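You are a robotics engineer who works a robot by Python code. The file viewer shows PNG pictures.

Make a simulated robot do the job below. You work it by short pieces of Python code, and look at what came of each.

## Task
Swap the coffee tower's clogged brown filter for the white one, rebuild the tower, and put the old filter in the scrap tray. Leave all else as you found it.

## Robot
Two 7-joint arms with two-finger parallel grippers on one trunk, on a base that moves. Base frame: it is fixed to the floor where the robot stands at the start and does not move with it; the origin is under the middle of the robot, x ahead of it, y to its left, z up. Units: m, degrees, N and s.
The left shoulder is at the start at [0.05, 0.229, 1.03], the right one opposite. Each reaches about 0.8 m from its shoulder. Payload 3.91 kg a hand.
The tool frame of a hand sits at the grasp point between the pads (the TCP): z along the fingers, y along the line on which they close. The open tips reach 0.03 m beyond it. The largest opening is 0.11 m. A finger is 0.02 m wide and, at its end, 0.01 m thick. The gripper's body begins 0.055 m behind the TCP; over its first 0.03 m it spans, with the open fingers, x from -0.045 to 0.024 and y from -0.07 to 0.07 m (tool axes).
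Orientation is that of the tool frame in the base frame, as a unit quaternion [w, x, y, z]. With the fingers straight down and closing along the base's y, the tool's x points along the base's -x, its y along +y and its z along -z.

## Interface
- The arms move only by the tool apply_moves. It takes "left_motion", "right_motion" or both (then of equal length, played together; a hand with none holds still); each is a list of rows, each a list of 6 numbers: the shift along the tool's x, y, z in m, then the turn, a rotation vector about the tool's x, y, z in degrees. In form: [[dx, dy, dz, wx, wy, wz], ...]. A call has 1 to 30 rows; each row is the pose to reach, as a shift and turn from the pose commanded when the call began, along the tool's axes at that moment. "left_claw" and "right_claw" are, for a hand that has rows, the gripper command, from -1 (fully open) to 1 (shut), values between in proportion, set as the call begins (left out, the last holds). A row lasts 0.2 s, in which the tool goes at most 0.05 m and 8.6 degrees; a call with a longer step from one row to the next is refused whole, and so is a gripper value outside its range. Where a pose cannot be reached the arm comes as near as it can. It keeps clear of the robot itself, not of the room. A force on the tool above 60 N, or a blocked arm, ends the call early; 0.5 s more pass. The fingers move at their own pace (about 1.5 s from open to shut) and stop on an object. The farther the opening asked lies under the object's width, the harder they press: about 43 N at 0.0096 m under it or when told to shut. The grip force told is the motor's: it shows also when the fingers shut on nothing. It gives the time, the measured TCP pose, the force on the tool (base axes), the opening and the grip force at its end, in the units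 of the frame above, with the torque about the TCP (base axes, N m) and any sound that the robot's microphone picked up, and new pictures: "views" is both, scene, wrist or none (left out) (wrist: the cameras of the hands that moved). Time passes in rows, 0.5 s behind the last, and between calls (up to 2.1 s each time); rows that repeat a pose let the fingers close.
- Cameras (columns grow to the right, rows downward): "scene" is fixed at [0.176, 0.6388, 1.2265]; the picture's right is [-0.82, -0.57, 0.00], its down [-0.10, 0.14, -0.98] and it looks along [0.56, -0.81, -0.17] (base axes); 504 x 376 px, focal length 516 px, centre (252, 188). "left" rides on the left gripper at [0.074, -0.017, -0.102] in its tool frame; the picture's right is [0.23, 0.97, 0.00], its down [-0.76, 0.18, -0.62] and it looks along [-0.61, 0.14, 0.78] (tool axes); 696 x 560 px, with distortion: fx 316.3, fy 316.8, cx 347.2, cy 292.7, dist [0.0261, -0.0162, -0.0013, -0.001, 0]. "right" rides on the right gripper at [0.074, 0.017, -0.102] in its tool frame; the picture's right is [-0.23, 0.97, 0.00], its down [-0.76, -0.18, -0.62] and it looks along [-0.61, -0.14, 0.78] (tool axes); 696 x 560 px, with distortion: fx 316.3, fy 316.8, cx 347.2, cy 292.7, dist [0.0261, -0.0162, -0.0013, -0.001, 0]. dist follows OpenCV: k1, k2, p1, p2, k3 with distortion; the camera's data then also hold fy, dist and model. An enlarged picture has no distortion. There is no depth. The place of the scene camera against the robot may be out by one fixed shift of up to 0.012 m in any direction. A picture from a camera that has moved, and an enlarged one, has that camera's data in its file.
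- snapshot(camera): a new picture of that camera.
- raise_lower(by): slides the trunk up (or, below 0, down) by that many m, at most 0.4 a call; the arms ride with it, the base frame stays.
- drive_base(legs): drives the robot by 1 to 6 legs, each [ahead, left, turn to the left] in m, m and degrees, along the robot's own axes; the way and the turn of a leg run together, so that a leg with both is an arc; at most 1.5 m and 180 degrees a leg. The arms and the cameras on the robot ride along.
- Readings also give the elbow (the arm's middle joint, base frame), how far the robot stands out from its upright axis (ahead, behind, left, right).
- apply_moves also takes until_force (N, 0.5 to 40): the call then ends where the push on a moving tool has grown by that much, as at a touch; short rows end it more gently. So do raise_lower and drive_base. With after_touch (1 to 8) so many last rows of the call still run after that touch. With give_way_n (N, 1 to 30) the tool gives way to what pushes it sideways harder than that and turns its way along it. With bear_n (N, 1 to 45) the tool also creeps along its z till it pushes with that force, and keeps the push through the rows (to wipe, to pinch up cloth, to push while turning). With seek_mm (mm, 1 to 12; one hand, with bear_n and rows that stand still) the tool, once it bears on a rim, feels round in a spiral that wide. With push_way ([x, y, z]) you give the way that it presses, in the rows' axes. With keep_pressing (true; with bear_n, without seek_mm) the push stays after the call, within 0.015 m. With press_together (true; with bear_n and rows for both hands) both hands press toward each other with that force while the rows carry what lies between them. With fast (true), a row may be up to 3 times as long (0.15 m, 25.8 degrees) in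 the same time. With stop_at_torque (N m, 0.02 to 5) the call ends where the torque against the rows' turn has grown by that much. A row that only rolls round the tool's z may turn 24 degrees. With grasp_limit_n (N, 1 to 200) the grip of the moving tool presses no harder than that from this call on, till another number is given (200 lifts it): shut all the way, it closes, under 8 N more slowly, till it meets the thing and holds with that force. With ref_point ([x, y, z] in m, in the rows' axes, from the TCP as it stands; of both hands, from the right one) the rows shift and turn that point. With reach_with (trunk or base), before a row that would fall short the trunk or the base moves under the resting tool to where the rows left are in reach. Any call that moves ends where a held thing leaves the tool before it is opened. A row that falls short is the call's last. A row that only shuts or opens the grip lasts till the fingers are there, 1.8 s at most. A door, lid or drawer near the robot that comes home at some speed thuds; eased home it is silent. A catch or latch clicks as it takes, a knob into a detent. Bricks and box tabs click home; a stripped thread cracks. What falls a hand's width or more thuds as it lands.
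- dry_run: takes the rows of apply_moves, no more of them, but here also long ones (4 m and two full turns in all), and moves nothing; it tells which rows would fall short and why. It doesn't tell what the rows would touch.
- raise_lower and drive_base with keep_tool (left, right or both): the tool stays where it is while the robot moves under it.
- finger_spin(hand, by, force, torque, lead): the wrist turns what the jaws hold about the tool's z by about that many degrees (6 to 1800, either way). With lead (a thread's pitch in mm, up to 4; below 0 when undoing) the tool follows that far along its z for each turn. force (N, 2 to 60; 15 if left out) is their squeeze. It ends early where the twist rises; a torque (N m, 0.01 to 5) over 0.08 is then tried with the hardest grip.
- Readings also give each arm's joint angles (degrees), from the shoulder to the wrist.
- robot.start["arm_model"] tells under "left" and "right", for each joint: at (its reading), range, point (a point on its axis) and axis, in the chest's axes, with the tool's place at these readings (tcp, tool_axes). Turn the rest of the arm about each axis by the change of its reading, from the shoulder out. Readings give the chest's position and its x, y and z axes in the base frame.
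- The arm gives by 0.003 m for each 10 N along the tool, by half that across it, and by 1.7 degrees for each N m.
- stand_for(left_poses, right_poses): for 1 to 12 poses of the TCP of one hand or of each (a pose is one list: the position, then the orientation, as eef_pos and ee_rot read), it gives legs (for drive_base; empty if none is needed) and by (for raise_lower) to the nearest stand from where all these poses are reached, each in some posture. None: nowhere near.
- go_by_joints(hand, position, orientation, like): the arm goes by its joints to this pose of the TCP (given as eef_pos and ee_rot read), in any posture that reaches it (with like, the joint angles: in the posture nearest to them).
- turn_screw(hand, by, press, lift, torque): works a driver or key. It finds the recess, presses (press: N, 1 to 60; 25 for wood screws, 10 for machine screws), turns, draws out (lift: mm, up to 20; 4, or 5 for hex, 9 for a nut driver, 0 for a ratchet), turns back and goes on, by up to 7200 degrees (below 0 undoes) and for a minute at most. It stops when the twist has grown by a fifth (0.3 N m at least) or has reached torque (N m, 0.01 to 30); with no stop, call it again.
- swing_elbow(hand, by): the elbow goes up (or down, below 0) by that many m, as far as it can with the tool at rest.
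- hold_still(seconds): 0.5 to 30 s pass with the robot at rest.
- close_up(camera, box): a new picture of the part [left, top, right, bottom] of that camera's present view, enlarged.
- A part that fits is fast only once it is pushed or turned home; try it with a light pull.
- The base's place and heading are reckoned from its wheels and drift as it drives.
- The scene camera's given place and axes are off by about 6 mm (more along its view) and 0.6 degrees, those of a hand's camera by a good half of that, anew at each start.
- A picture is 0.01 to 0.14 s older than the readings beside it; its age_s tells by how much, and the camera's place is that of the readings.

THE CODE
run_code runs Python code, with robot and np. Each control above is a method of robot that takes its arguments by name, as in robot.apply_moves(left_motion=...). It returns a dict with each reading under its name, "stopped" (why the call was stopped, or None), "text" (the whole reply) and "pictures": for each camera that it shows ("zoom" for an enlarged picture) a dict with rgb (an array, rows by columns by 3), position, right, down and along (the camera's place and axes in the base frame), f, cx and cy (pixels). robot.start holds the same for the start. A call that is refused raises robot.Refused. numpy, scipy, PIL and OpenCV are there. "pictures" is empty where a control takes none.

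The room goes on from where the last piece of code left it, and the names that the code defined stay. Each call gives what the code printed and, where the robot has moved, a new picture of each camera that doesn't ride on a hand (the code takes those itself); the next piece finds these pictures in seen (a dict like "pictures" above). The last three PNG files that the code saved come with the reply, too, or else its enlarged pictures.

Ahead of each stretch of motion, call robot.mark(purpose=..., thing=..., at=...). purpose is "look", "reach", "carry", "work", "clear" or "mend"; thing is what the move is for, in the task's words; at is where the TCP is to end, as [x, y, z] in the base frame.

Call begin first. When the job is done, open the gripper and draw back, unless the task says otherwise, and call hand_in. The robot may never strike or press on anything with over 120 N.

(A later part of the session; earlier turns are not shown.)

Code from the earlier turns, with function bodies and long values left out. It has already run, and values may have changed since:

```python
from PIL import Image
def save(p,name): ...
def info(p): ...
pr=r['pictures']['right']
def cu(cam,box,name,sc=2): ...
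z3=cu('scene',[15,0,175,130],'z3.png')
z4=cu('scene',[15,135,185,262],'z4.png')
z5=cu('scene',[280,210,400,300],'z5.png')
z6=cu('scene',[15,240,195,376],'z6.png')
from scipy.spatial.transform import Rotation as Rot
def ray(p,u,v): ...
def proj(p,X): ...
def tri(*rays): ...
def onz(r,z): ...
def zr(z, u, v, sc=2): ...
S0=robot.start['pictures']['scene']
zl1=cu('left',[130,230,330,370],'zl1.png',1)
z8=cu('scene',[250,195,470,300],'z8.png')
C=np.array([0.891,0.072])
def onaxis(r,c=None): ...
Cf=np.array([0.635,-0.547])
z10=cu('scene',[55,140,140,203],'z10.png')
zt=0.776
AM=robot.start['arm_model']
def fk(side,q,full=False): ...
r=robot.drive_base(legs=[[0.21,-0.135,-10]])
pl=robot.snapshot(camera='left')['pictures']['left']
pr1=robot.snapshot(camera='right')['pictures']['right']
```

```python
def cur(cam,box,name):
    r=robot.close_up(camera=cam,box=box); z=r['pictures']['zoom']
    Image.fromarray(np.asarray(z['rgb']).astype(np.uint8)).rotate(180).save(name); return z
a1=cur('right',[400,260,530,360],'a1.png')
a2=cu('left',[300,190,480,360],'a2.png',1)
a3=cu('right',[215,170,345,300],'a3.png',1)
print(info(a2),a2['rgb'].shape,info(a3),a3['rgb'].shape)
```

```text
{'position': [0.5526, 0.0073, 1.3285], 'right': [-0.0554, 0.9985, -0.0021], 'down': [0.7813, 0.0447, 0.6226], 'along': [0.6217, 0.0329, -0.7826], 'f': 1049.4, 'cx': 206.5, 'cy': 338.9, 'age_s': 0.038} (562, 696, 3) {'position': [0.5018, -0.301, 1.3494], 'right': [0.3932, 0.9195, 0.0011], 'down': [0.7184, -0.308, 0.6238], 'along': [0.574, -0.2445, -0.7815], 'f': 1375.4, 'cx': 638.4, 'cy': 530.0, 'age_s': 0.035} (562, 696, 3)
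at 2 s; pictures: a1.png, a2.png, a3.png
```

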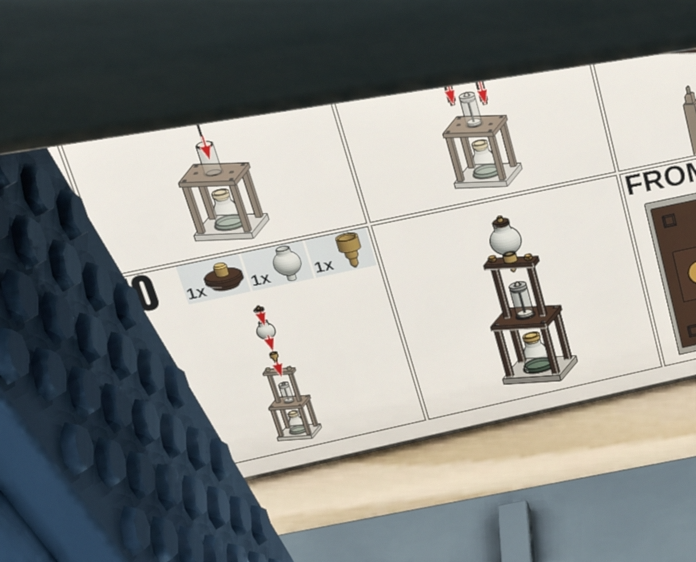

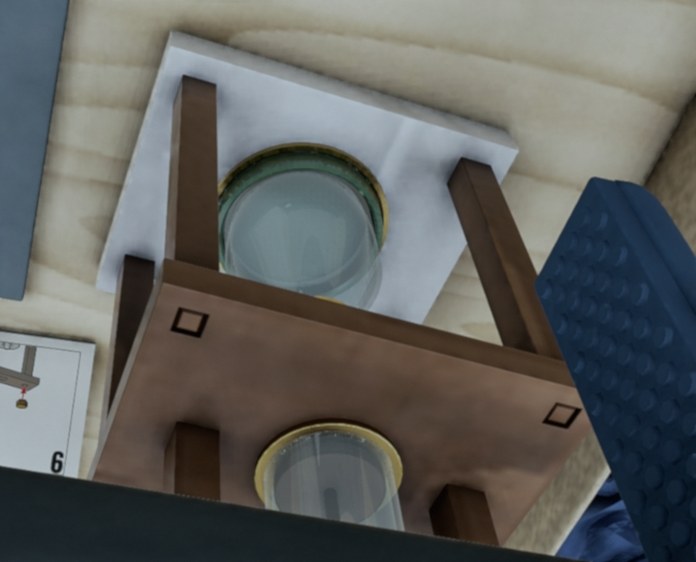

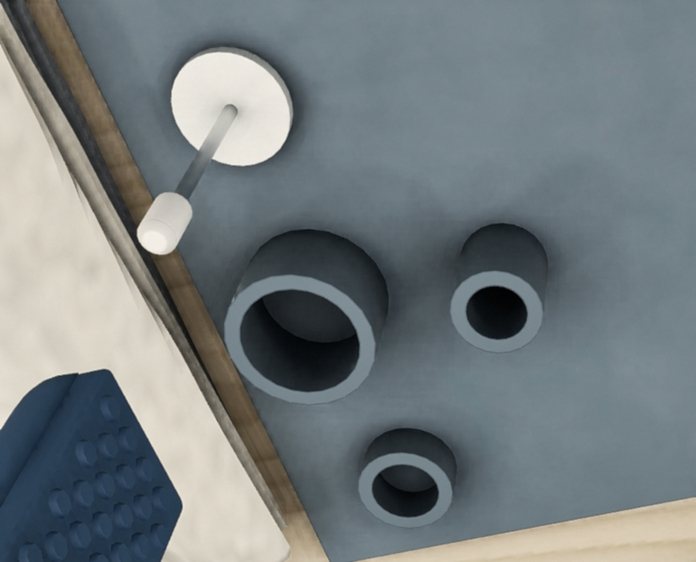

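```python
h1=tri(zr(a2,190,321,1),zr(z4,854,535)); h2=tri(zr(a2,562,415,1),zr(z4,294,638)); print(h1,h2)
zs=1.004
print('left only',onz(zr(a2,190,321,1),zs),onz(zr(a2,562,415,1),zs))
print('scene only',[onz(zr(z4,u,v),zs) for u,v in [(854,535),(294,638),(134,548)]])
print('ring',[onz(zr(a2,u,v,1),1.006) for u,v in [(255,480),(403,478),(330,422)]])
def q2R(q): return Rot.from_quat([q[1],q[2],q[3],q[0]]).as_matrix()
def R2q(R):
    x,y,z,w=Rot.from_matrix(R).as_quat(); return [w,x,y,z]
LAST={'r':r}
CMD={}
def meas(side,r=None):
    r=r or LAST['r']; return np.array(r[side+'_eef_pos'],float),q2R(r[side+'_ee_rot'])
def rebase(side): CMD[side]=meas(side)
rebase('left');rebase('right')
def Rh(yaw,pitch=0):  # level hand, camera on top; pitch>0 points down
    y=np.radians(yaw);p=np.radians(pitch)
    z=np.array([np.cos(y)*np.cos(p),np.sin(y)*np.cos(p),-np.sin(p)]); x=np.array([np.cos(y)*np.sin(p),np.sin(y)*np.sin(p),np.cos(p)])
    return np.column_stack([x,np.cross(z,x),z])
def Rv(yaw):  # fingers down, camera on the side opposite to yaw
    y=np.radians(yaw); x=-np.array([np.cos(y),np.sin(y),0]); z=np.array([0,0,-1.])
    return np.column_stack([x,np.cross(z,x),z])
def torows(side,poses):
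    p0,R0=CMD[side]
    return [list(map(float,np.r_[R0.T@(p-p0),np.degrees(Rot.from_matrix(R0.T@R).as_rotvec())])) for p,R in poses]
def path(side,wps,v=0.04,w=7.5,n=None,blend=0.0,ease=True,start=None):
    P=[start or CMD[side]]+[(np.array(p,float),R) for p,R in wps]
    ps=[P[0][0]];Rs=[P[0][1]]
    for (a,Ra),(b,Rb) in zip(P[:-1],P[1:]):
        rv=Rot.from_matrix(Ra.T@Rb).as_rotvec()
        k=max(2,int(max(np.linalg.norm(b-a)/0.001,np.degrees(np.linalg.norm(rv))/0.2)))
        for t in np.linspace(0,1,k+1)[1:]:
            ps.append(a+(b-a)*t);Rs.append(Ra@Rot.from_rotvec(rv*t).as_matrix())
    ps=np.array(ps)
    if blend>0:
        m=int(blend/0.001); out=ps.copy()
        for i in range(len(ps)):
            h=min(m,i,len(ps)-1-i); out[i]=ps[i-h:i+h+1].mean(0)
        ps=out
    RR=Rot.from_matrix(np.array(Rs)); da=np.degrees((RR[:-1].inv()*RR[1:]).magnitude())
    s=np.r_[0,np.cumsum(np.maximum(np.linalg.norm(np.diff(ps,axis=0),axis=1)/v,da/w))]
    N=n or max(1,int(np.ceil(s[-1]+(1.2 if ease and s[-1]>1.5 else 0))))
    sp=np.ones(N)
    if ease and N>=4: sp[0]=sp[-1]=0.45
    if ease and N>=8 and N>s[-1]+1.5: sp[1]=sp[-2]=0.8
    ts=np.cumsum(sp)/sp.sum()*s[-1]
    out=[]
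    for t in ts:
        x=np.interp(t,s,np.arange(len(s))); i=min(int(x),len(s)-2); f=x-i
        out.append((ps[i]*(1-f)+ps[i+1]*f, Rs[i]@Rot.from_rotvec(Rot.from_matrix(Rs[i].T@Rs[i+1]).as_rotvec()*f).as_matrix()))
    return out
def show(r,sides):
    for s in sides:
        p,R=meas(s,r); pc,Rc=CMD[s]
        print(s,'pos',p,'err',(p-pc),'rot err',np.degrees(Rot.from_matrix(R@Rc.T).as_rotvec()).round(2),'F',r[s+'_ft_force'],'T',r[s+'_torque'],'w',r[s+'_gripper_width'],'g',r[s+'_grip_force'],'q',r[s+'_joint angles'],'elbow',r[s+'_elbow'])
    print('t',r['time'],'stopped',r['stopped'],'chest',r['chest position'])
    for l in r['text'].split('\n'):
        if not any(l.startswith(k) for k in ['time','left_','right_','trunk travel','robot x','stands out','chest ']): print('  >',l)
def mv(left=None,right=None,**kw):
    a={}
    if left is not None and right is not None:
        n=max(len(left),len(right)); left=list(left)+[left[-1]]*(n-len(left)); right=list(right)+[right[-1]]*(n-len(right))
    if left is not None: a['left_motion']=torows('left',left)
    if right is not None: a['right_motion']=torows('right',right)
    r=robot.apply_moves(**a,**kw); LAST['r']=r
    sides=[s for s,x in (('left',left),('right',right)) if x is not None]
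    for s,x in (('left',left),('right',right)):
        if x is not None: CMD[s]=(np.array(x[-1][0]),x[-1][1])
    show(r,sides)
    if r['stopped'] or kw.get('bear_n') or kw.get('give_way_n'):
        for s in sides: rebase(s)
    return r
def dry(left=None,right=None):
    a={}
    if left is not None: a['left_motion']=torows('left',left)
    if right is not None: a['right_motion']=torows('right',right)
    print(robot.dry_run(**a)['text'])
def claw(w): return float(np.clip(1-2*w/0.11,-1,1))
yaw=-15; nT=np.array([np.cos(np.radians(yaw)),np.sin(np.radians(yaw)),0])
pre=np.r_[C,1.07]-0.15*nT
pth=path('left',[(pre,Rh(yaw))],w=8.2); print(len(pth),pre)
print([np.round(R[:,2],2) for p,R in pth[::4]])
dry(left=pth)
```

```text
(array([0.8028, 0.0151, 1.006 ]), [0.002278995121878715, 0.0022789951218783523]) (array([0.8456, 0.174 , 1.0045]), [0.002944086001427257, 0.002944086001426876])
left only [0.8018 0.014  1.004 ] [0.8426 0.1719 1.004 ]
scene only [array([0.8135, 0.0073, 1.004 ]), array([0.8551, 0.1699, 1.004 ]), array([0.9749, 0.1383, 1.004 ])]
ring [array([0.8867, 0.0465, 1.006 ]), array([0.8817, 0.1113, 1.006 ]), array([0.8503, 0.075 , 1.006 ])]
23 [0.7461 0.1108 1.07  ]
[array([-0.01, -0.05, -1.  ]), array([ 0.  , -0.43, -0.9 ]), array([ 0.16, -0.71, -0.69]), array([ 0.43, -0.81, -0.41]), array([ 0.71, -0.69, -0.16]), array([ 0.92, -0.39, -0.02])]
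left hand would fall short: row 20, 21, 22, 23 (row 20: joint 1, 3, 7 at its end (1 is at the shoulder); short by 0.009 m and 8.0 degrees; another posture of the arm reaches the last pose; with reach_with the robot looks for a place from which the rows are in reach)
at 2 s; pictures: scene
```

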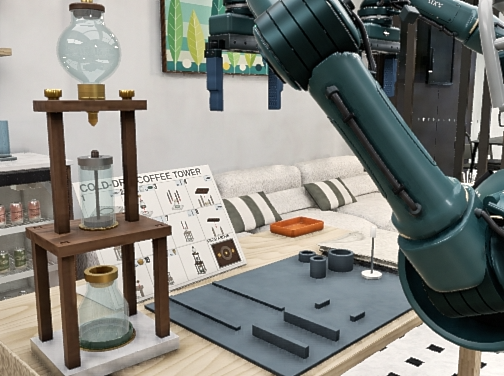

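```python
from scipy.optimize import least_squares
def chest(r=None,z=None):
    r=r or LAST['r']; p=np.array(r['chest position'],float); R=np.array(r['chest axes'],float).T
    if z is not None: p[2]=z
    return p,R
def fkw(side,q,ch):
    P,R,pts,ax=fk(side,q,True); return ch[0]+ch[1]@P, ch[1]@R, ch[0]+pts@ch[1].T
def ik(side,p,R,q0,ch,wreg=0.002,qref=None):
    lo,hi=np.array(AM[side]['range']).T; qref=np.array(q0 if qref is None else qref,float)
    def f(q):
        P,Rt,_=fkw(side,q,ch)
        return np.r_[(P-p)*10,Rot.from_matrix(Rt@R.T).as_rotvec()*2,wreg*np.radians(q-qref)*10]
    s=least_squares(f,np.clip(q0,lo+1,hi-1),bounds=(lo,hi)); e=f(s.x)
    return s.x,np.linalg.norm(e[:3])/10,np.degrees(np.linalg.norm(e[3:6])/2)
C=np.array([0.886,0.078])
ch=chest(z=1.2)
pre=np.r_[C,1.07]-0.15*nT
qL0=np.array(LAST['r']['left_joint angles'])
for q0 in ([20,30,0,80,90,-20,90],[30,50,-30,80,110,-30,90],[20,30,0,80,-90,20,-90],[60,60,-60,80,130,-40,90]):
    q,e1,e2=ik('left',pre,Rh(yaw),q0,ch); print(q.round(0),e1,e2,'elbow',fkw('left',q,ch)[2][3])
    for t in np.linspace(0,1,7):
        P,R,pts=fkw('left',qL0+(q-qL0)*t,ch); print('    ',P,R[:,2].round(2),'d tower',np.linalg.norm(P[:2]-C).round(3))
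```

```text
[  4.   4.  30. 125.  48. -50. 146.] 3.492014013584231e-05 0.020365306843348963 elbow [0.3272 0.0878 0.8932]
     [0.6282 0.011  1.3974] [-0. -0. -1.] d tower 0.266
     [ 0.6566 -0.1142  1.2936] [ 0.03 -0.04 -1.  ] d tower 0.299
     [ 0.6336 -0.221   1.2299] [-0.02 -0.35 -0.94] d tower 0.391
     [ 0.6182 -0.2763  1.2318] [-0.09 -0.75 -0.65] d tower 0.444
     [ 0.6683 -0.2427  1.2501] [ 0.09 -0.98 -0.19] d tower 0.388
     [ 0.7506 -0.1021  1.1967] [ 0.57 -0.82  0.1 ] d tower 0.225
     [0.7411 0.1168 1.07  ] [ 0.97 -0.26  0.  ] d tower 0.15
[-17.  70.   0. 125. 149.  27.  96.] 6.235342682112832e-05 0.016417694729116895 elbow [0.3242 0.3541 1.0937]
     [0.6282 0.011  1.3974] [-0. -0. -1.] d tower 0.266
     [ 0.6725 -0.0974  1.2749] [-0.18 -0.42 -0.89] d tower 0.276
     [ 0.6805 -0.1598  1.2133] [-0.26 -0.81 -0.53] d tower 0.314
     [ 0.7099 -0.1529  1.1844] [-0.03 -0.99 -0.11] d tower 0.29
     [ 0.7498 -0.0812  1.1463] [ 0.4  -0.91  0.11] d tower 0.21
     [0.7632 0.0232 1.1001] [ 0.78 -0.62  0.1 ] d tower 0.134
     [0.7412 0.1168 1.07  ] [ 0.97 -0.26  0.  ] d tower 0.15
[   4.    4.   30.  125. -132.   50.  -34.] 3.491899305521493e-05 0.020362729993197635 elbow [0.3273 0.0877 0.8932]
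     [0.6282 0.011  1.3974] [-0. -0. -1.] d tower 0.266
     [ 0.7621 -0.1184  1.3297] [ 0.58 -0.06 -0.81] d tower 0.232
     [ 0.7893 -0.2584  1.3627] [ 0.8  -0.54 -0.24] d tower 0.35
     [ 0.7482 -0.2545  1.449 ] [ 0.6  -0.64  0.49] d tower 0.36
     [ 0.7181 -0.1341  1.4465] [ 0.35 -0.41  0.84] d tower 0.271
     [ 0.7351 -0.0369  1.3167] [ 0.49 -0.47  0.73] d tower 0.19
     [0.7411 0.1168 1.07  ] [ 0.97 -0.26  0.  ] d tower 0.15
[ 45.  88. -72. 125. 135.  40. 124.] 3.2351595220697196e-05 0.011664482253305589 elbow [0.3628 0.365  1.1836]
     [0.6282 0.011  1.3974] [-0. -0. -1.] d tower 0.266
     [ 0.6978 -0.0454  1.288 ] [-0.01 -0.37 -0.93] d tower 0.225
     [ 0.7342 -0.0836  1.2069] [ 0.04 -0.7  -0.72] d tower 0.222
     [ 0.7592 -0.0848  1.152 ] [ 0.24 -0.87 -0.44] d tower 0.206
     [ 0.7756 -0.0427  1.1115] [ 0.53 -0.82 -0.22] d tower 0.164
     [0.7721 0.0323 1.0818] [ 0.8  -0.59 -0.08] d tower 0.123
     [0.7411 0.1168 1.07  ] [ 0.97 -0.26 -0.  ] d tower 0.15
at 2 s; pictures: none, as the robot has not moved
```

```python
for n,(u,v) in dict(p1a=(177,422),p1b=(219,430),p2a=(447,485),p2b=(484,492),p2c=(429,513),p1c=(164,447)).items(): print(n,onz(zr(a2,u,v,1),1.004))
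for n,(u,v) in dict(a=(234,573),b=(258,587),c=(329,578),d=(653,505),e=(679,514),f=(738,507)).items(): print(n,onz(zr(z4,u,v),1.004))
for n,(u,v) in dict(a=(64,548),b=(256,662),c=(926,535)).items(): print('shelf',n,onz(zr(z4,u,v),1.004))
f1=cu('scene',[185,10,315,115],'f1.png')
im=Image.fromarray(S0['rgb'].astype(np.uint8)).crop((240,0,380,130)).resize((980,910),Image.BICUBIC); im.save('f2.png')
```

```text
p1a [0.8558 0.011  1.004 ]
p1b [0.8594 0.029  1.004 ]
p2a [0.8871 0.1322 1.004 ]
p2b [0.8906 0.1495 1.004 ]
p2c [0.9057 0.1276 1.004 ]
p1c [0.8708 0.006  1.004 ]
a [0.926  0.1388 1.004 ]
b [0.9073 0.1442 1.004 ]
c [0.8993 0.1269 1.004 ]
d [0.8915 0.0155 1.004 ]
e [0.876  0.0189 1.004 ]
f [0.868  0.0023 1.004 ]
shelf a [0.9917 0.1499 1.004 ]
shelf b [0.8441 0.1889 1.004 ]
shelf c [ 0.7959 -0.0049  1.004 ]
at 2 s; pictures: f1.png, f2.png
```

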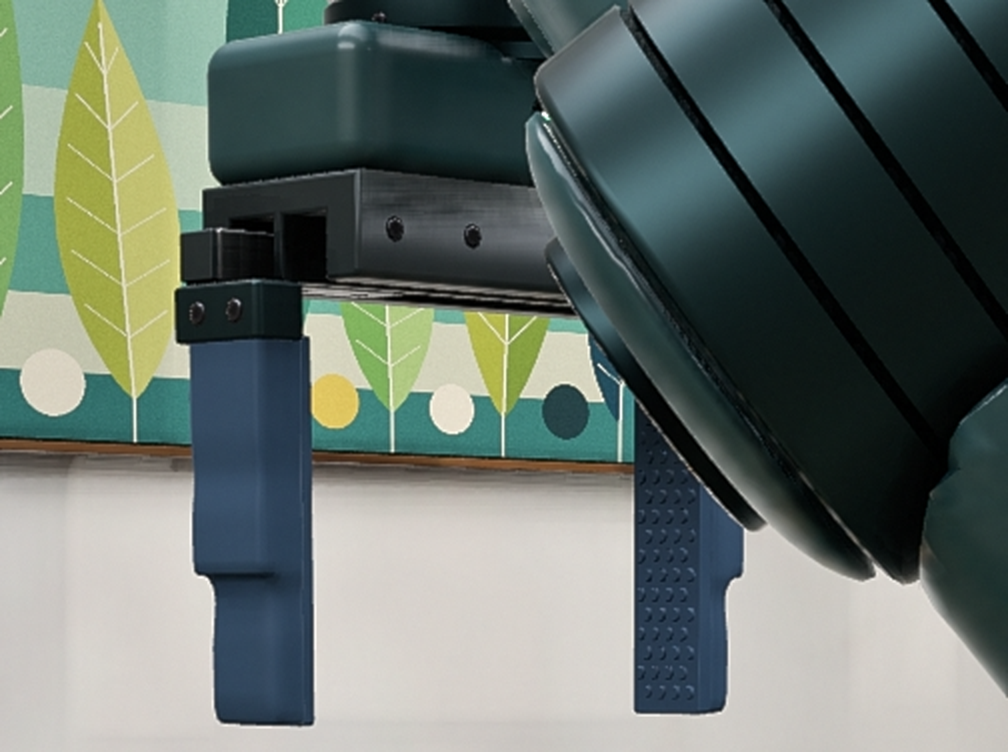

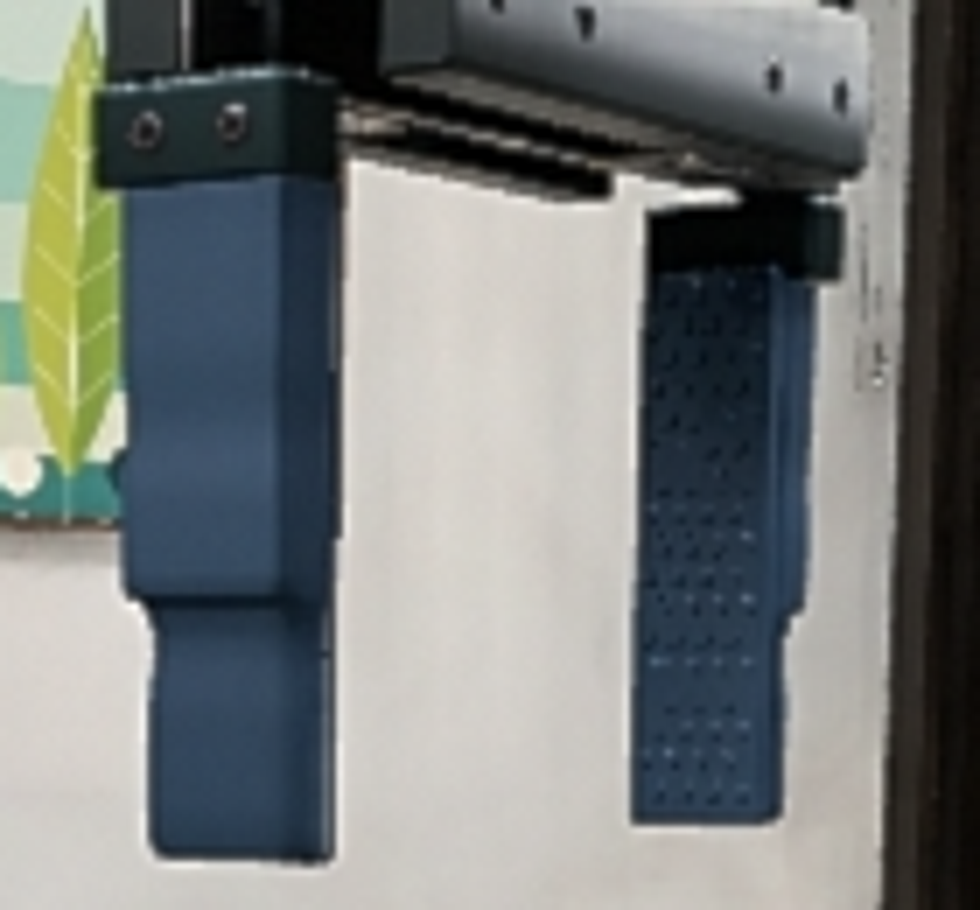

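```python
ch=chest(z=1.2)
W1=np.array([0.70,0.0,1.12]);RW1=Rh(-35)
for q0 in ([20,30,0,80,90,-20,90],[60,60,-60,80,130,-40,90],[30,55,-40,110,130,20,100],[10,20,20,110,60,-40,120]):
    q,e1,e2=ik('left',W1,RW1,q0,ch); print(q.round(0),round(e1,4),round(e2,2),'elbow',fkw('left',q,ch)[2][3])
    dm=9;zm_=9;dr=9
    for t in np.linspace(0,1,31):
        P,R,pts=fkw('left',qL0+(q-qL0)*t,ch)
        hp=[P+R@np.array(o) for o in [(0,.065,.03),(0,-.065,.03),(0,.075,-.07),(0,-.075,-.07),(.1,0,-.1)]]
        dm=min(dm,min(np.linalg.norm(h[:2]-C) for h in hp)); zm_=min(zm_,min(h[2] for h in hp))
        dr=min(dr,min(np.linalg.norm(h-np.array([0.572,-0.33,1.416])) for h in hp))
    print('   min d tower',round(dm,3),'min z',round(zm_,3),'d right hand',round(dr,3))
    # follow on to the grasp and the hold place
    for nm,p,R in [('pre',pre,Rh(-15)),('grasp',np.r_[C,1.068]-0.012*nT,Rh(-15)),('pre',pre+[0,0,0.05],Rh(-15)),('H',np.array([0.66,-0.27,0.93]),Rh(-55))]:
        q,e1,e2=ik('left',p,R,q,ch); print('     ',nm,q.round(0),round(e1,4),'elbow',fkw('left',q,ch)[2][3])
```

```text
[  5.  11.  16. 134.  52. -57. 157.] 0.0 0.02 elbow [0.3404 0.1183 0.8992]
   min d tower 0.131 min z 1.12 d right hand 0.152
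      pre [  1.   9.  26. 125.  47. -46. 152.] 0.0 elbow [0.3173 0.1179 0.8957]
      grasp [ 23.   8.  17.  97.  40. -39. 147.] 0.0 elbow [0.4287 0.0908 0.9262]
      pre [  9.   9.  28. 128.  42. -56. 158.] 0.0 elbow [0.3578 0.112  0.9019]
      H [ -2.  -8. -17. 101.  63. -31. 111.] 0.0 elbow [0.2824 0.0157 0.8933]
[ 48.  83. -64. 134. 148.  27. 109.] 0.0 0.01 elbow [0.383  0.3579 1.1696]
   min d tower 0.131 min z 1.118 d right hand 0.254
      pre [ 42.  88. -69. 125. 135.  40. 124.] 0.0 elbow [0.3626 0.3651 1.1831]
      grasp [ 57.  65. -72.  97. 146.  28. 112.] 0.0 elbow [0.4578 0.3115 1.1252]
      pre [ 56.  92. -74. 128. 148.  36. 115.] 0.0 elbow [0.3498 0.3686 1.1989]
      H [ 46.  31. -88. 101. 117.  31. 115.] 0.0 elbow [0.5041 0.1722 1.0084]
[ 28.  81. -43. 134. 153.  25. 102.] 0.0 0.01 elbow [0.3781 0.3573 1.1531]
   min d tower 0.131 min z 1.12 d right hand 0.242
      pre [ 21.  88. -48. 125. 136.  39. 123.] 0.0 elbow [0.3604 0.3653 1.1787]
      grasp [ 47.  63. -58.  97. 150.  26. 102.] 0.0 elbow [0.4507 0.3081 1.1017]
      pre [ 45.  92. -63. 128. 148.  36. 116.] 0.0 elbow [0.3504 0.3684 1.2007]
      H [ 40.  31. -81. 101. 117.  27. 110.] 0.0 elbow [0.4866 0.1731 0.9905]
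[  6.   8.  17. 134.  52. -60. 155.] 0.0 0.01 elbow [0.3425 0.1021 0.8972]
   min d tower 0.131 min z 1.12 d right hand 0.142
      pre [  2.   7.  28. 125.  47. -48. 149.] 0.0 elbow [0.3217 0.1039 0.8941]
      grasp [ 24.   6.  19.  97.  40. -40. 145.] 0.0 elbow [0.4305 0.08   0.9263]
      pre [ 10.   7.  29. 128.  43. -58. 155.] 0.0 elbow [0.3622 0.0996 0.9013]
      H [ -3. -11. -14. 101.  63. -34. 108.] 0.0 elbow [0.2755 0.0012 0.8961]
at 2 s; pictures: none, as the robot has not moved
```

```python
robot.mark(purpose='reach',thing='coffee chamber with the brown filter',at=W1.tolist())
r=robot.raise_lower(by=0.17); LAST['r']=r
r=robot.go_by_joints(hand='left',position=W1.tolist(),orientation=R2q(RW1),like=[45,80,-60,134,148,27,107]); LAST['r']=r
CMD['left']=(W1,RW1); rebase('right'); show(r,['left','right'])
pl2=robot.snapshot(camera='left')['pictures']['left']
Image.fromarray(pl2['rgb'].astype(np.uint8)).save('l2.png'); print(info(pl2))
```

```text
left pos [ 0.7015 -0.0005  1.1202] err [ 0.0015 -0.0005  0.0002] rot err [ 0.02  0.08 -0.05] F [0.4, -0.2, 0.0] T [-0.02, 0.02, -0.01] w 0.11 g 0.1 q [42.6, 82.7, -59.0, 133.9, 149.4, 26.7, 107.2] elbow [0.3814, 0.357, 1.1641]
right pos [ 0.5727 -0.3301  1.4169] err [0. 0. 0.] rot err [0. 0. 0.] F [0.3, 0.3, 0.5] T [0.0, -0.02, 0.0] w 0.1101 g 0.2 q [151.5, 14.0, -115.4, 59.3, -35.2, 115.0, -135.8] elbow [0.3465, -0.4717, 1.4647]
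t 9.0 stopped None chest [0.1955, -0.1517, 1.2001]
{'position': [0.6285, 0.0724, 1.1941], 'right': [-0.5583, -0.7979, 0.2272], 'down': [-0.6128, 0.2119, -0.7613], 'along': [0.5593, -0.5642, -0.6073], 'f': 316.3, 'cx': 347.2, 'cy': 292.7, 'fy': 316.8, 'dist': [0.0261, -0.0162, -0.0013, -0.001, 0.0], 'model': 'radial', 'age_s': 0.038}
at 9 s; pictures: scene, l2.png
```

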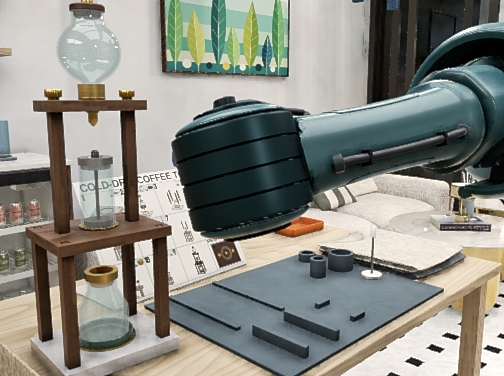

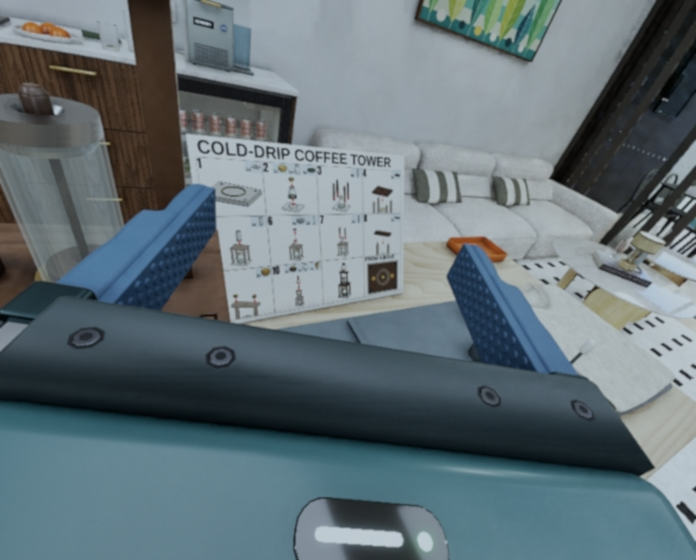

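```python
b1=cu('left',[212,205,328,298],'b1.png',2)
b2=cu('left',[240,205,320,245],'b2.png',2)
b3=cu('left',[185,130,410,325],'b3.png',2)
print(b1['f'],b2['f'])
```

```text
1907.8 2763.2
at 9 s; pictures: b1.png, b2.png, b3.png
```

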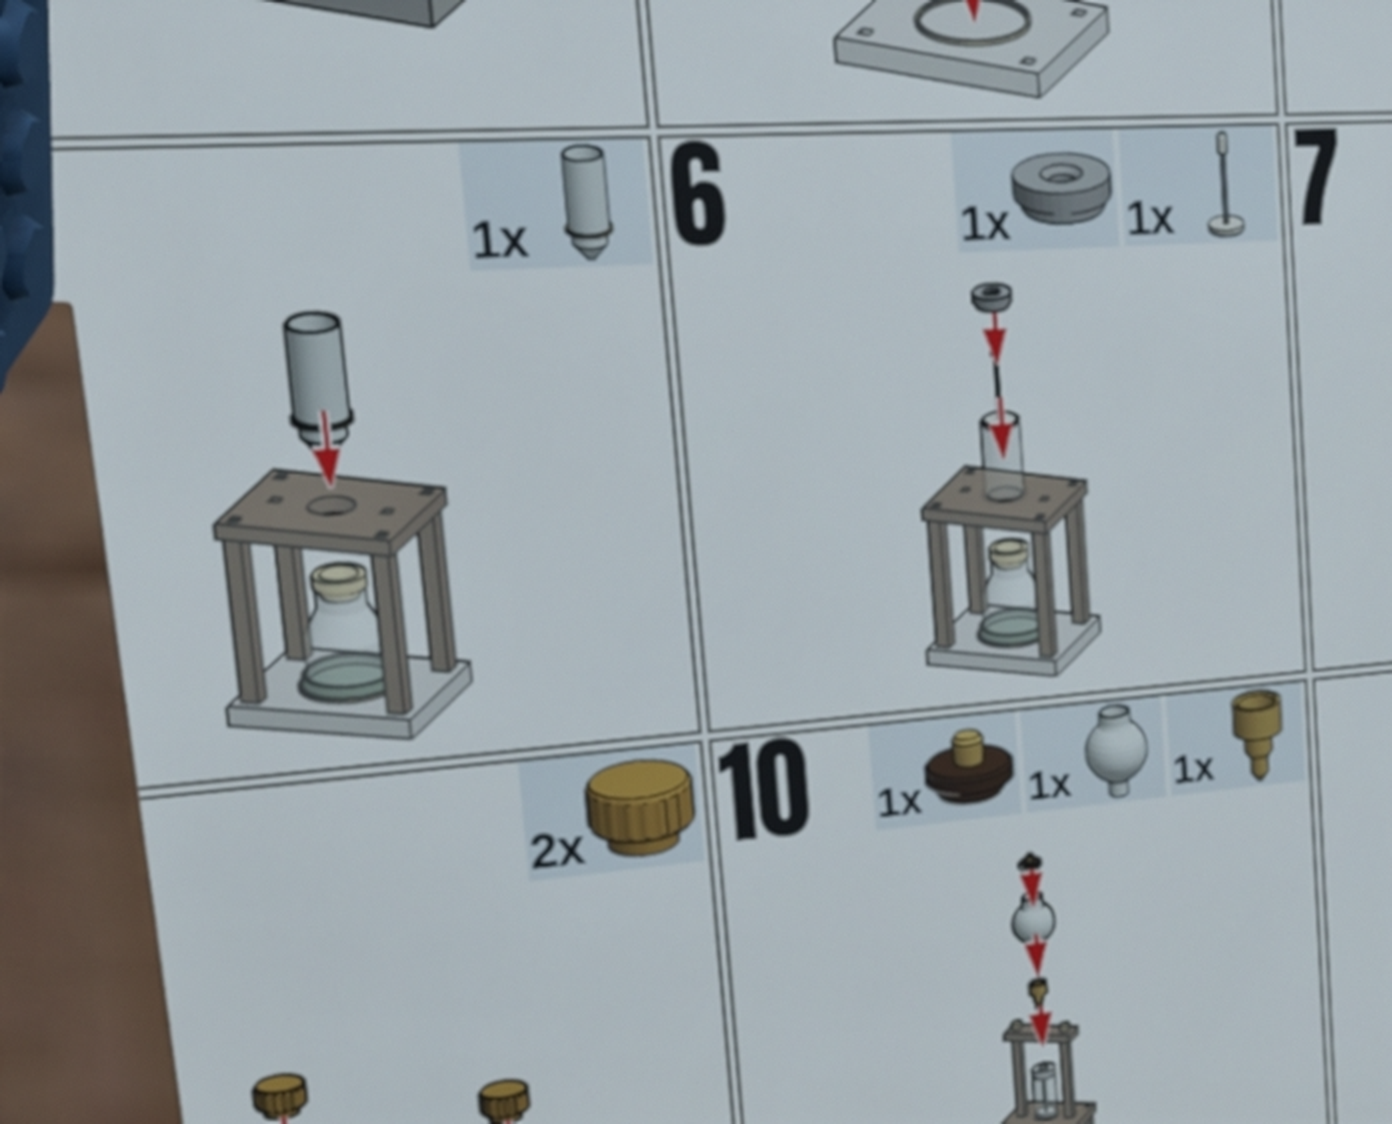

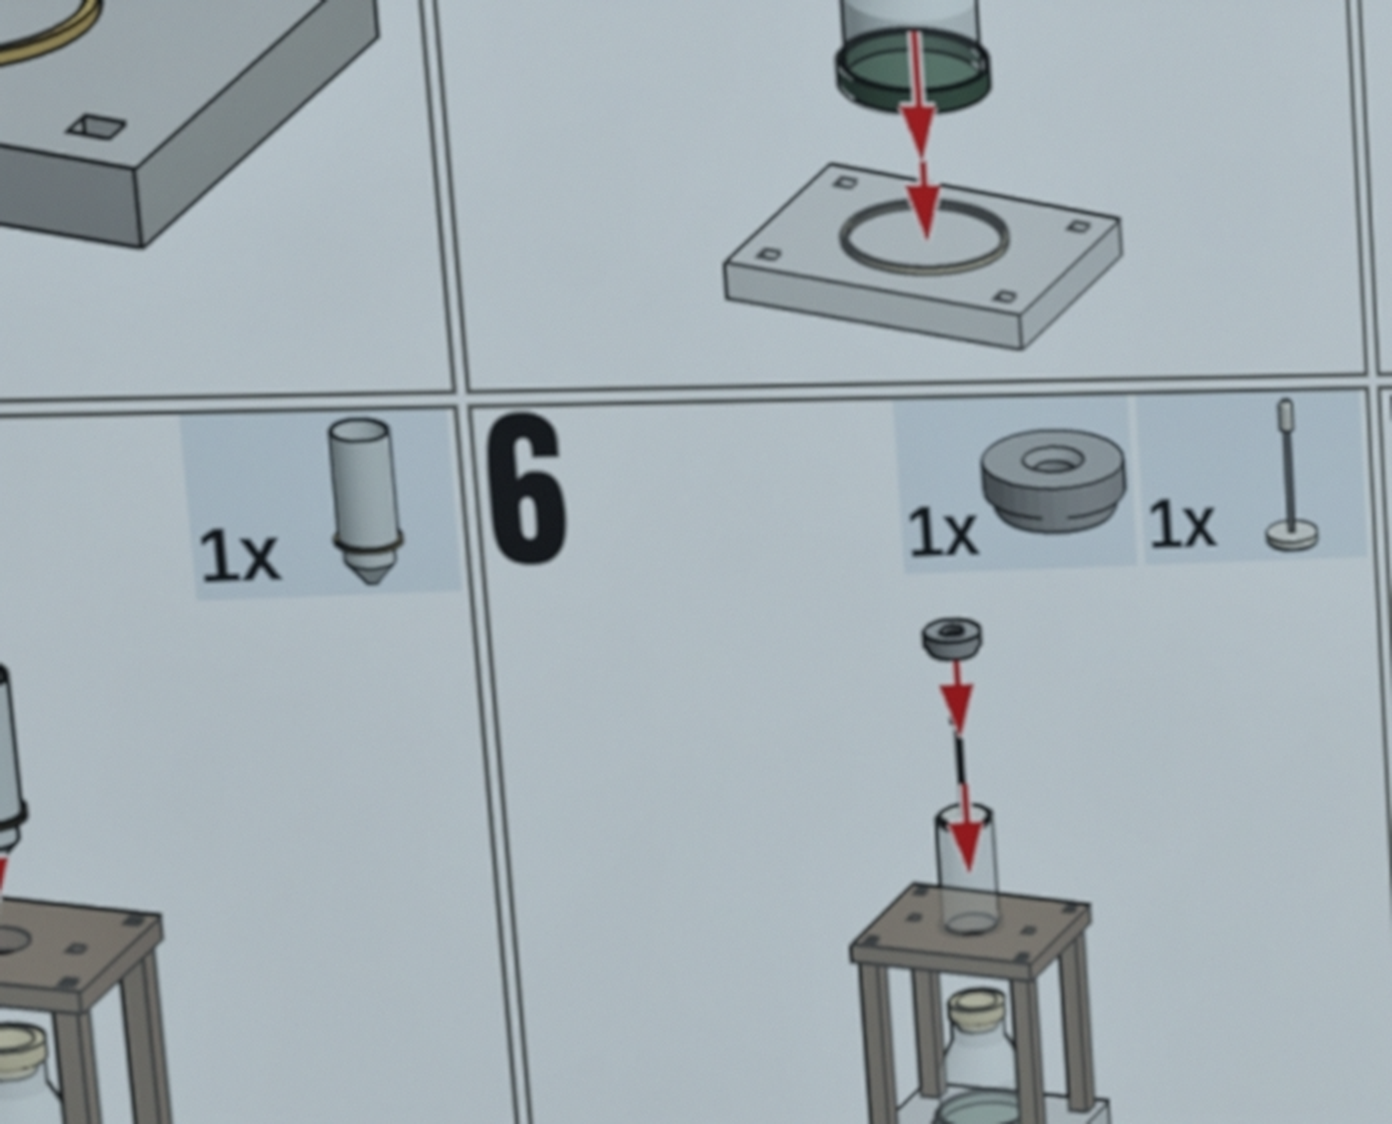

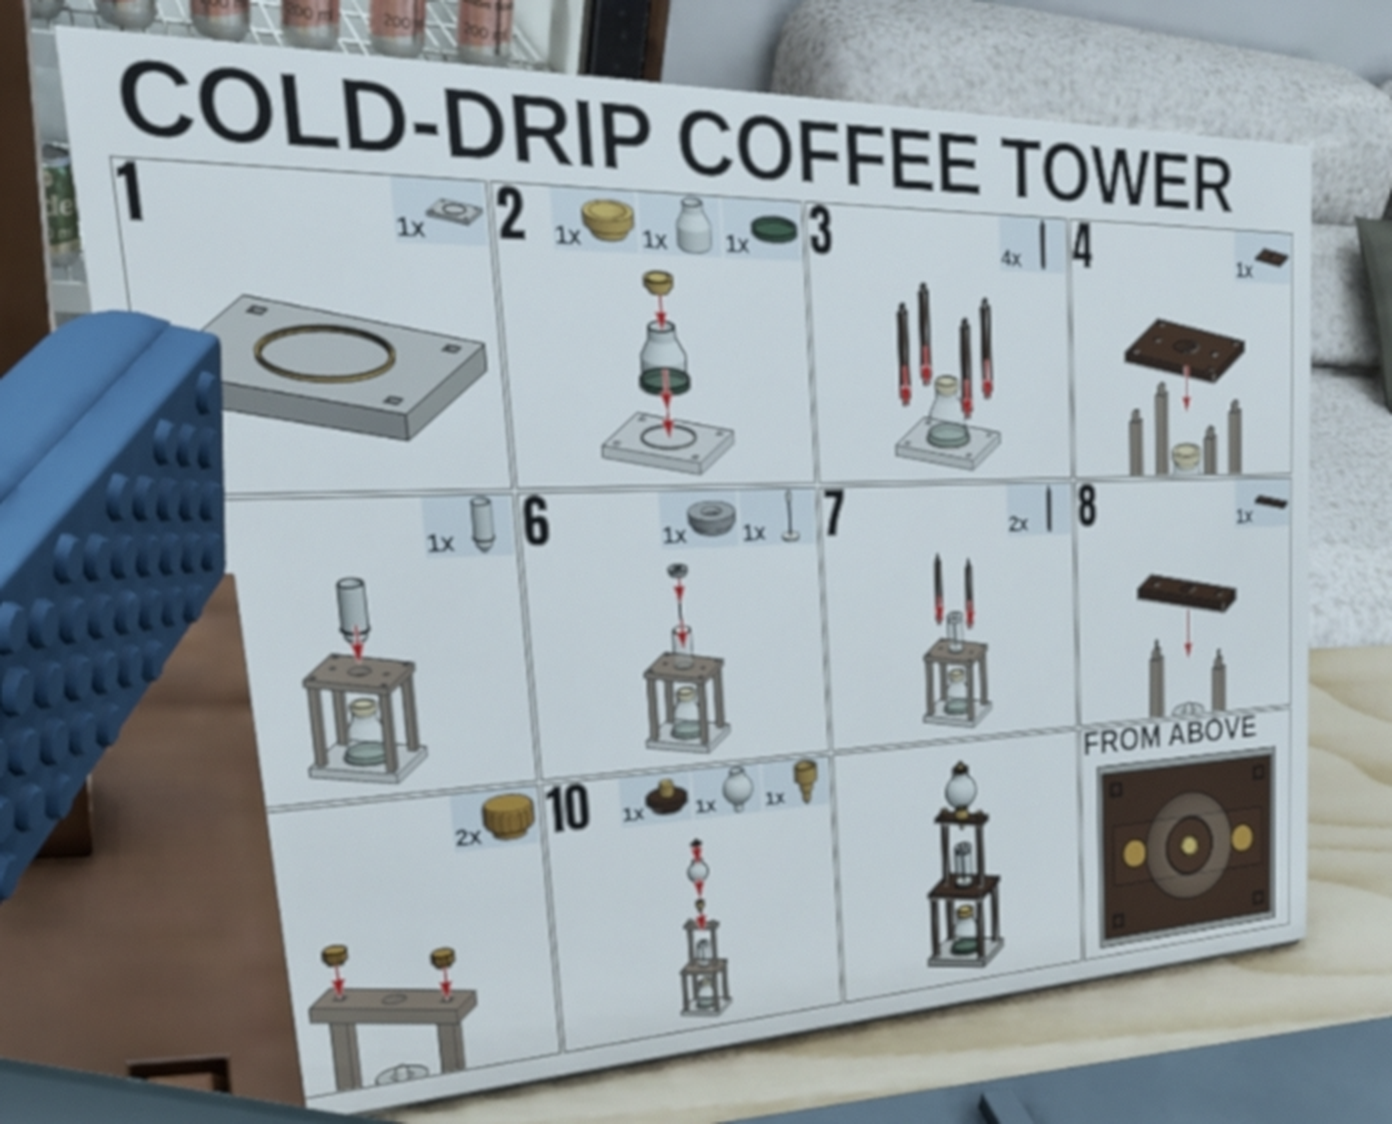

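```python
c1=cu('left',[0,70,130,175],'c1.png',1)
print('knob',onz(ray(pl2,33,84),1.137),tri(ray(pl2,33,84),zr(z10,473,120)))
robot.mark(purpose='reach',thing='coffee chamber with the brown filter',at=(np.r_[C,1.068]-0.012*nT).tolist())
pre=np.r_[C,1.068]-0.115*nT
pth=path('left',[(pre,Rh(-15))],v=0.03,w=5); print(len(pth))
r=mv(left=pth,left_claw=claw(0.072),views='wrist')
pl3=r['pictures']['left']; save(pl3,'l3.png'); print(info(pl3))
c2=cu('left',[200,0,480,290],'c2.png',2); print(info(c2))
```

```text
knob [0.8856 0.0865 1.137 ] (array([0.8768, 0.086 , 1.1393]), [0.0003813350614837143, 0.0003813350614838229])
6
left pos [0.7749 0.1077 1.0671] err [-0.     -0.0001 -0.0009] rot err [-0.08  0.01  0.13] F [0.6, 0.1, -0.4] T [-0.03, -0.01, -0.06] w 0.0719 g 0.1 q [35.9, 80.9, -58.3, 118.4, 139.9, 35.7, 117.3] elbow [0.3835, 0.3558, 1.1558]
t 10.6 stopped None chest [0.1954, -0.1517, 1.2001]
  > left joints allow a turn about the tool's z of: [290.0, -90.0]
{'position': [0.683, 0.1507, 1.1416], 'right': [-0.2516, -0.9399, 0.231], 'down': [-0.6486, -0.0135, -0.761], 'along': [0.7184, -0.3413, -0.6062], 'f': 316.3, 'cx': 347.2, 'cy': 292.7, 'fy': 316.8, 'dist': [0.0261, -0.0162, -0.0013, -0.001, 0.0], 'model': 'radial', 'age_s': 0.035}
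{'position': [0.683, 0.1507, 1.1416], 'right': [-0.2516, -0.9399, 0.231], 'down': [-0.6486, -0.0135, -0.761], 'along': [0.7184, -0.3413, -0.6062], 'f': 621.6, 'cx': 361.5, 'cy': 567.0, 'age_s': 0.035}
at 11 s; pictures: scene, c1.png, l3.png, c2.png
```

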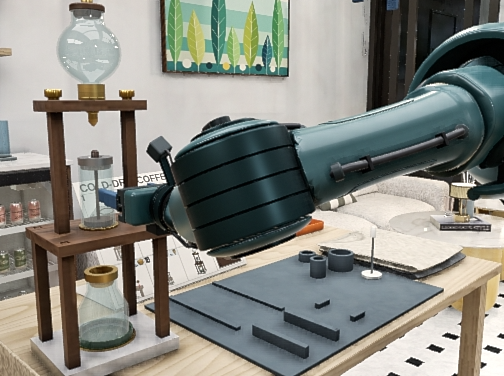

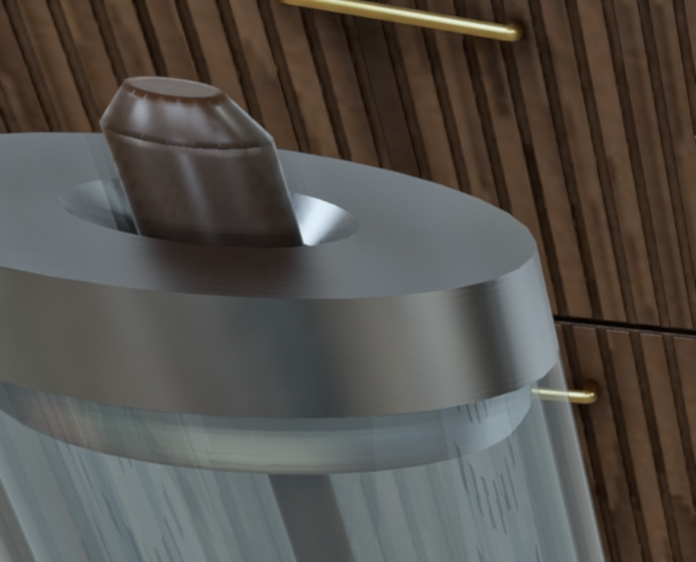

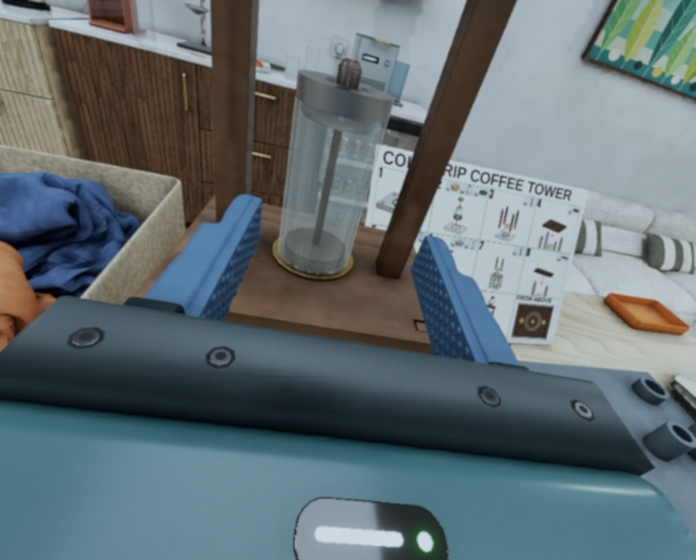

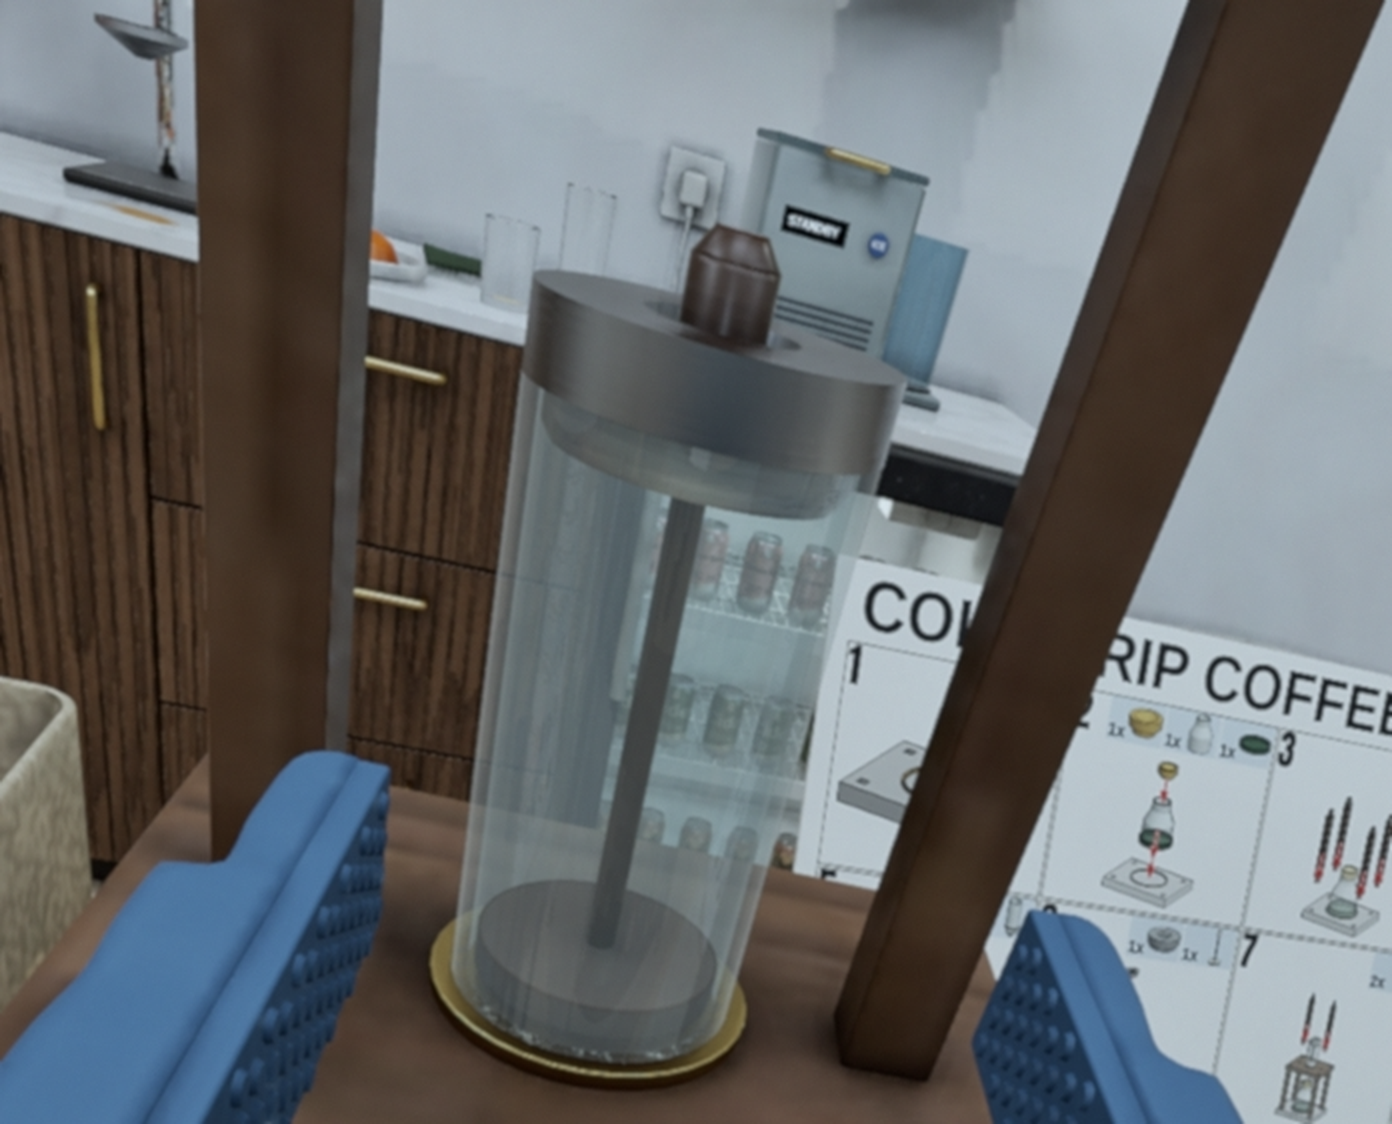

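```python
def p2(z,X,sc=2): return (proj(z,X)+0.5)*sc-0.5
P,R=meas('left')
for sy in (-1,1):
    for sx in (1,-1):
        print(sy,sx,p2(c2,P+R@np.array([0.01*sx,0.036*sy,0.03])))
kn=tri(zr(c1,173,88,1),zr(c2,744,231)); print('knob top',kn)
print('lid edges',onaxis(zr(c2,533,277),kn[0][:2]),onaxis(zr(c2,908,380),kn[0][:2]))
print('lid edges low',onaxis(zr(c2,522,372),kn[0][:2]),onaxis(zr(c2,885,455),kn[0][:2]))
print('flange',onaxis(zr(c2,430,965),kn[0][:2]),onaxis(zr(c2,747,1015),kn[0][:2]))
print('stem foot',onaxis(zr(c2,601,943),kn[0][:2]))
print('posts',[onz(zr(c2,u,v),1.004) for u,v in [(843,1066),(928,1079),(834,1020)]])
d1=cu('left',[205,180,285,260],'d1.png',1); d2=cu('left',[395,220,475,300],'d2.png',1)
for z in (d1,d2):
  for sy in (-1,1):
    for sx in (1,-1):
        print(sy,sx,p2(z,P+R@np.array([0.01*sx,0.036*sy,0.03]),1))
```

```text
-1 1 [428.8705 818.6275]
-1 -1 [414.6501 970.1644]
1 1 [1036.3944  948.3871]
1 -1 [ 977.2024 1080.2962]
knob top (array([0.8981, 0.088 , 1.1331]), [0.000501310718877117, 0.0005013107188770176])
lid edges (-0.029, 1.12) (0.0295, 1.1204)
lid edges low (-0.029, 1.1075) (0.0292, 1.1097)
flange (-0.0336, 0.9972) (0.0335, 1.0014)
stem foot (0.0002, 1.011)
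posts [array([0.8683, 0.0413, 1.004 ]), array([0.8648, 0.0231, 1.004 ]), array([0.8847, 0.0376, 1.004 ])]
-1 1 [535.8788 222.8783]
-1 -1 [510.3068 495.3815]
1 1 [1628.3663  456.2201]
1 -1 [1521.9235  693.4273]
-1 1 [-798.2836  -56.5021]
-1 -1 [-823.8008  215.416 ]
1 1 [291.8582 176.3387]
1 -1 [185.644  413.0365]
at 11 s; pictures: d1.png, d2.png
```

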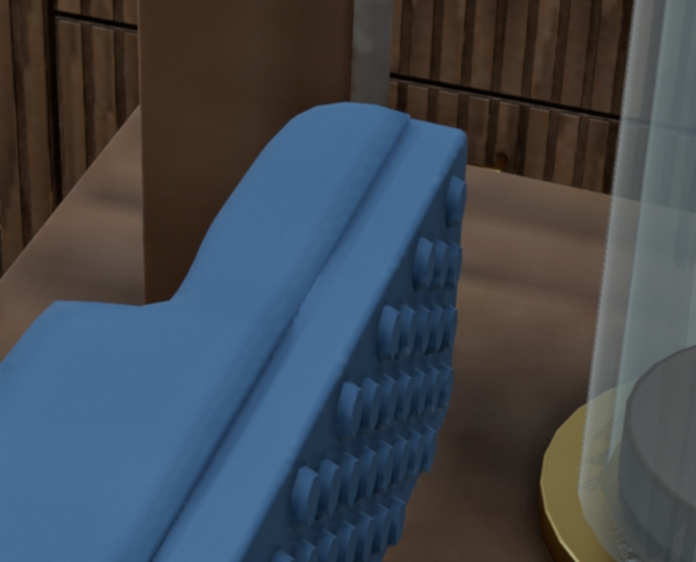

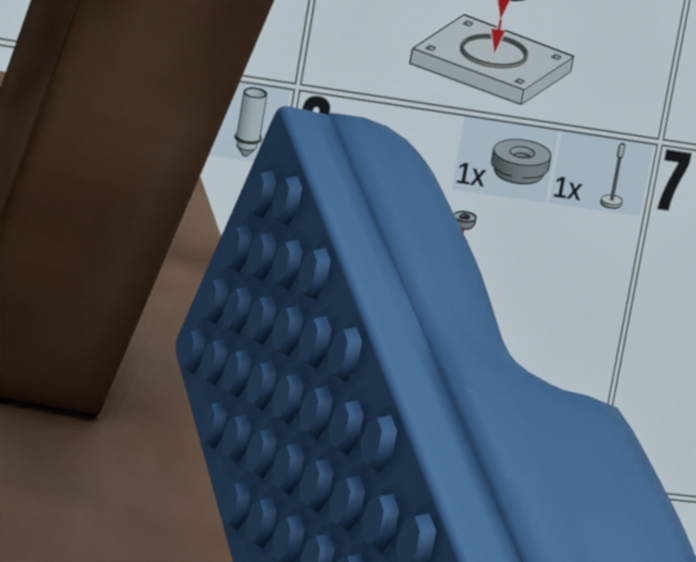

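```python
CAMN={'left':(np.array([0.074,-0.017,-0.102]),),'right':(np.array([0.074,0.017,-0.102]),)}
def camintool(p,P,R):
    return R.T@(np.array(p['position'])-P), R.T@np.column_stack([p['right'],p['down'],p['along']])
tL,RcL=camintool(pl3,*meas('left')); print(tL,RcL.T)
def nrm(z,u,v,sc=1): return np.array([((u+0.5)/sc-0.5-z['cx'])/z['f'],((v+0.5)/sc-0.5-z['cy'])/z['f']])
obs=[(nrm(d1,466,129),1,-1,0.0719),(nrm(d2,282,105),1,1,0.0719),(nrm(d2,176,350),-1,1,0.0719),
     (nrm(a2,592,177),1,1,0.11),(nrm(a2,535,288),-1,1,0.11),(nrm(b3,221,336,2),1,-1,0.11),(nrm(b3,224,574,2),-1,-1,0.11),(nrm(zl1,298,35),-1,-1,0.11)]
def fitcam(obs,t0,Rc):
    def res(x):
        o=[]
        for n,sx,sy,w in obs:
            X=Rc.T@(np.array([sx*(0.01+x[4]),sy*(w/2+x[3]),0.03])-t0-x[:3]); o+=list((X[:2]/X[2]-n)*137)
        return np.array(o)
    s=least_squares(res,np.zeros(5)); return s.x,res(s.x)
x,e=fitcam(obs,tL,RcL); print(x*1000,e.round(2))
```

```text
[ 0.0745 -0.0179 -0.0998] [[ 0.2296  0.9733 -0.0019]
 [-0.7611  0.1785 -0.6235]
 [-0.6065  0.1446  0.7818]]
[-5.0809  3.6264 -0.0165  1.0361 -0.2228] [-0.03  0.2   0.02 -0.03  0.05 -0.21  0.11 -0.17 -0.04 -0.32 -0.13  0.03
  0.06  0.19 -0.02  0.24]
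at 11 s; pictures: none, as the robot has not moved
```

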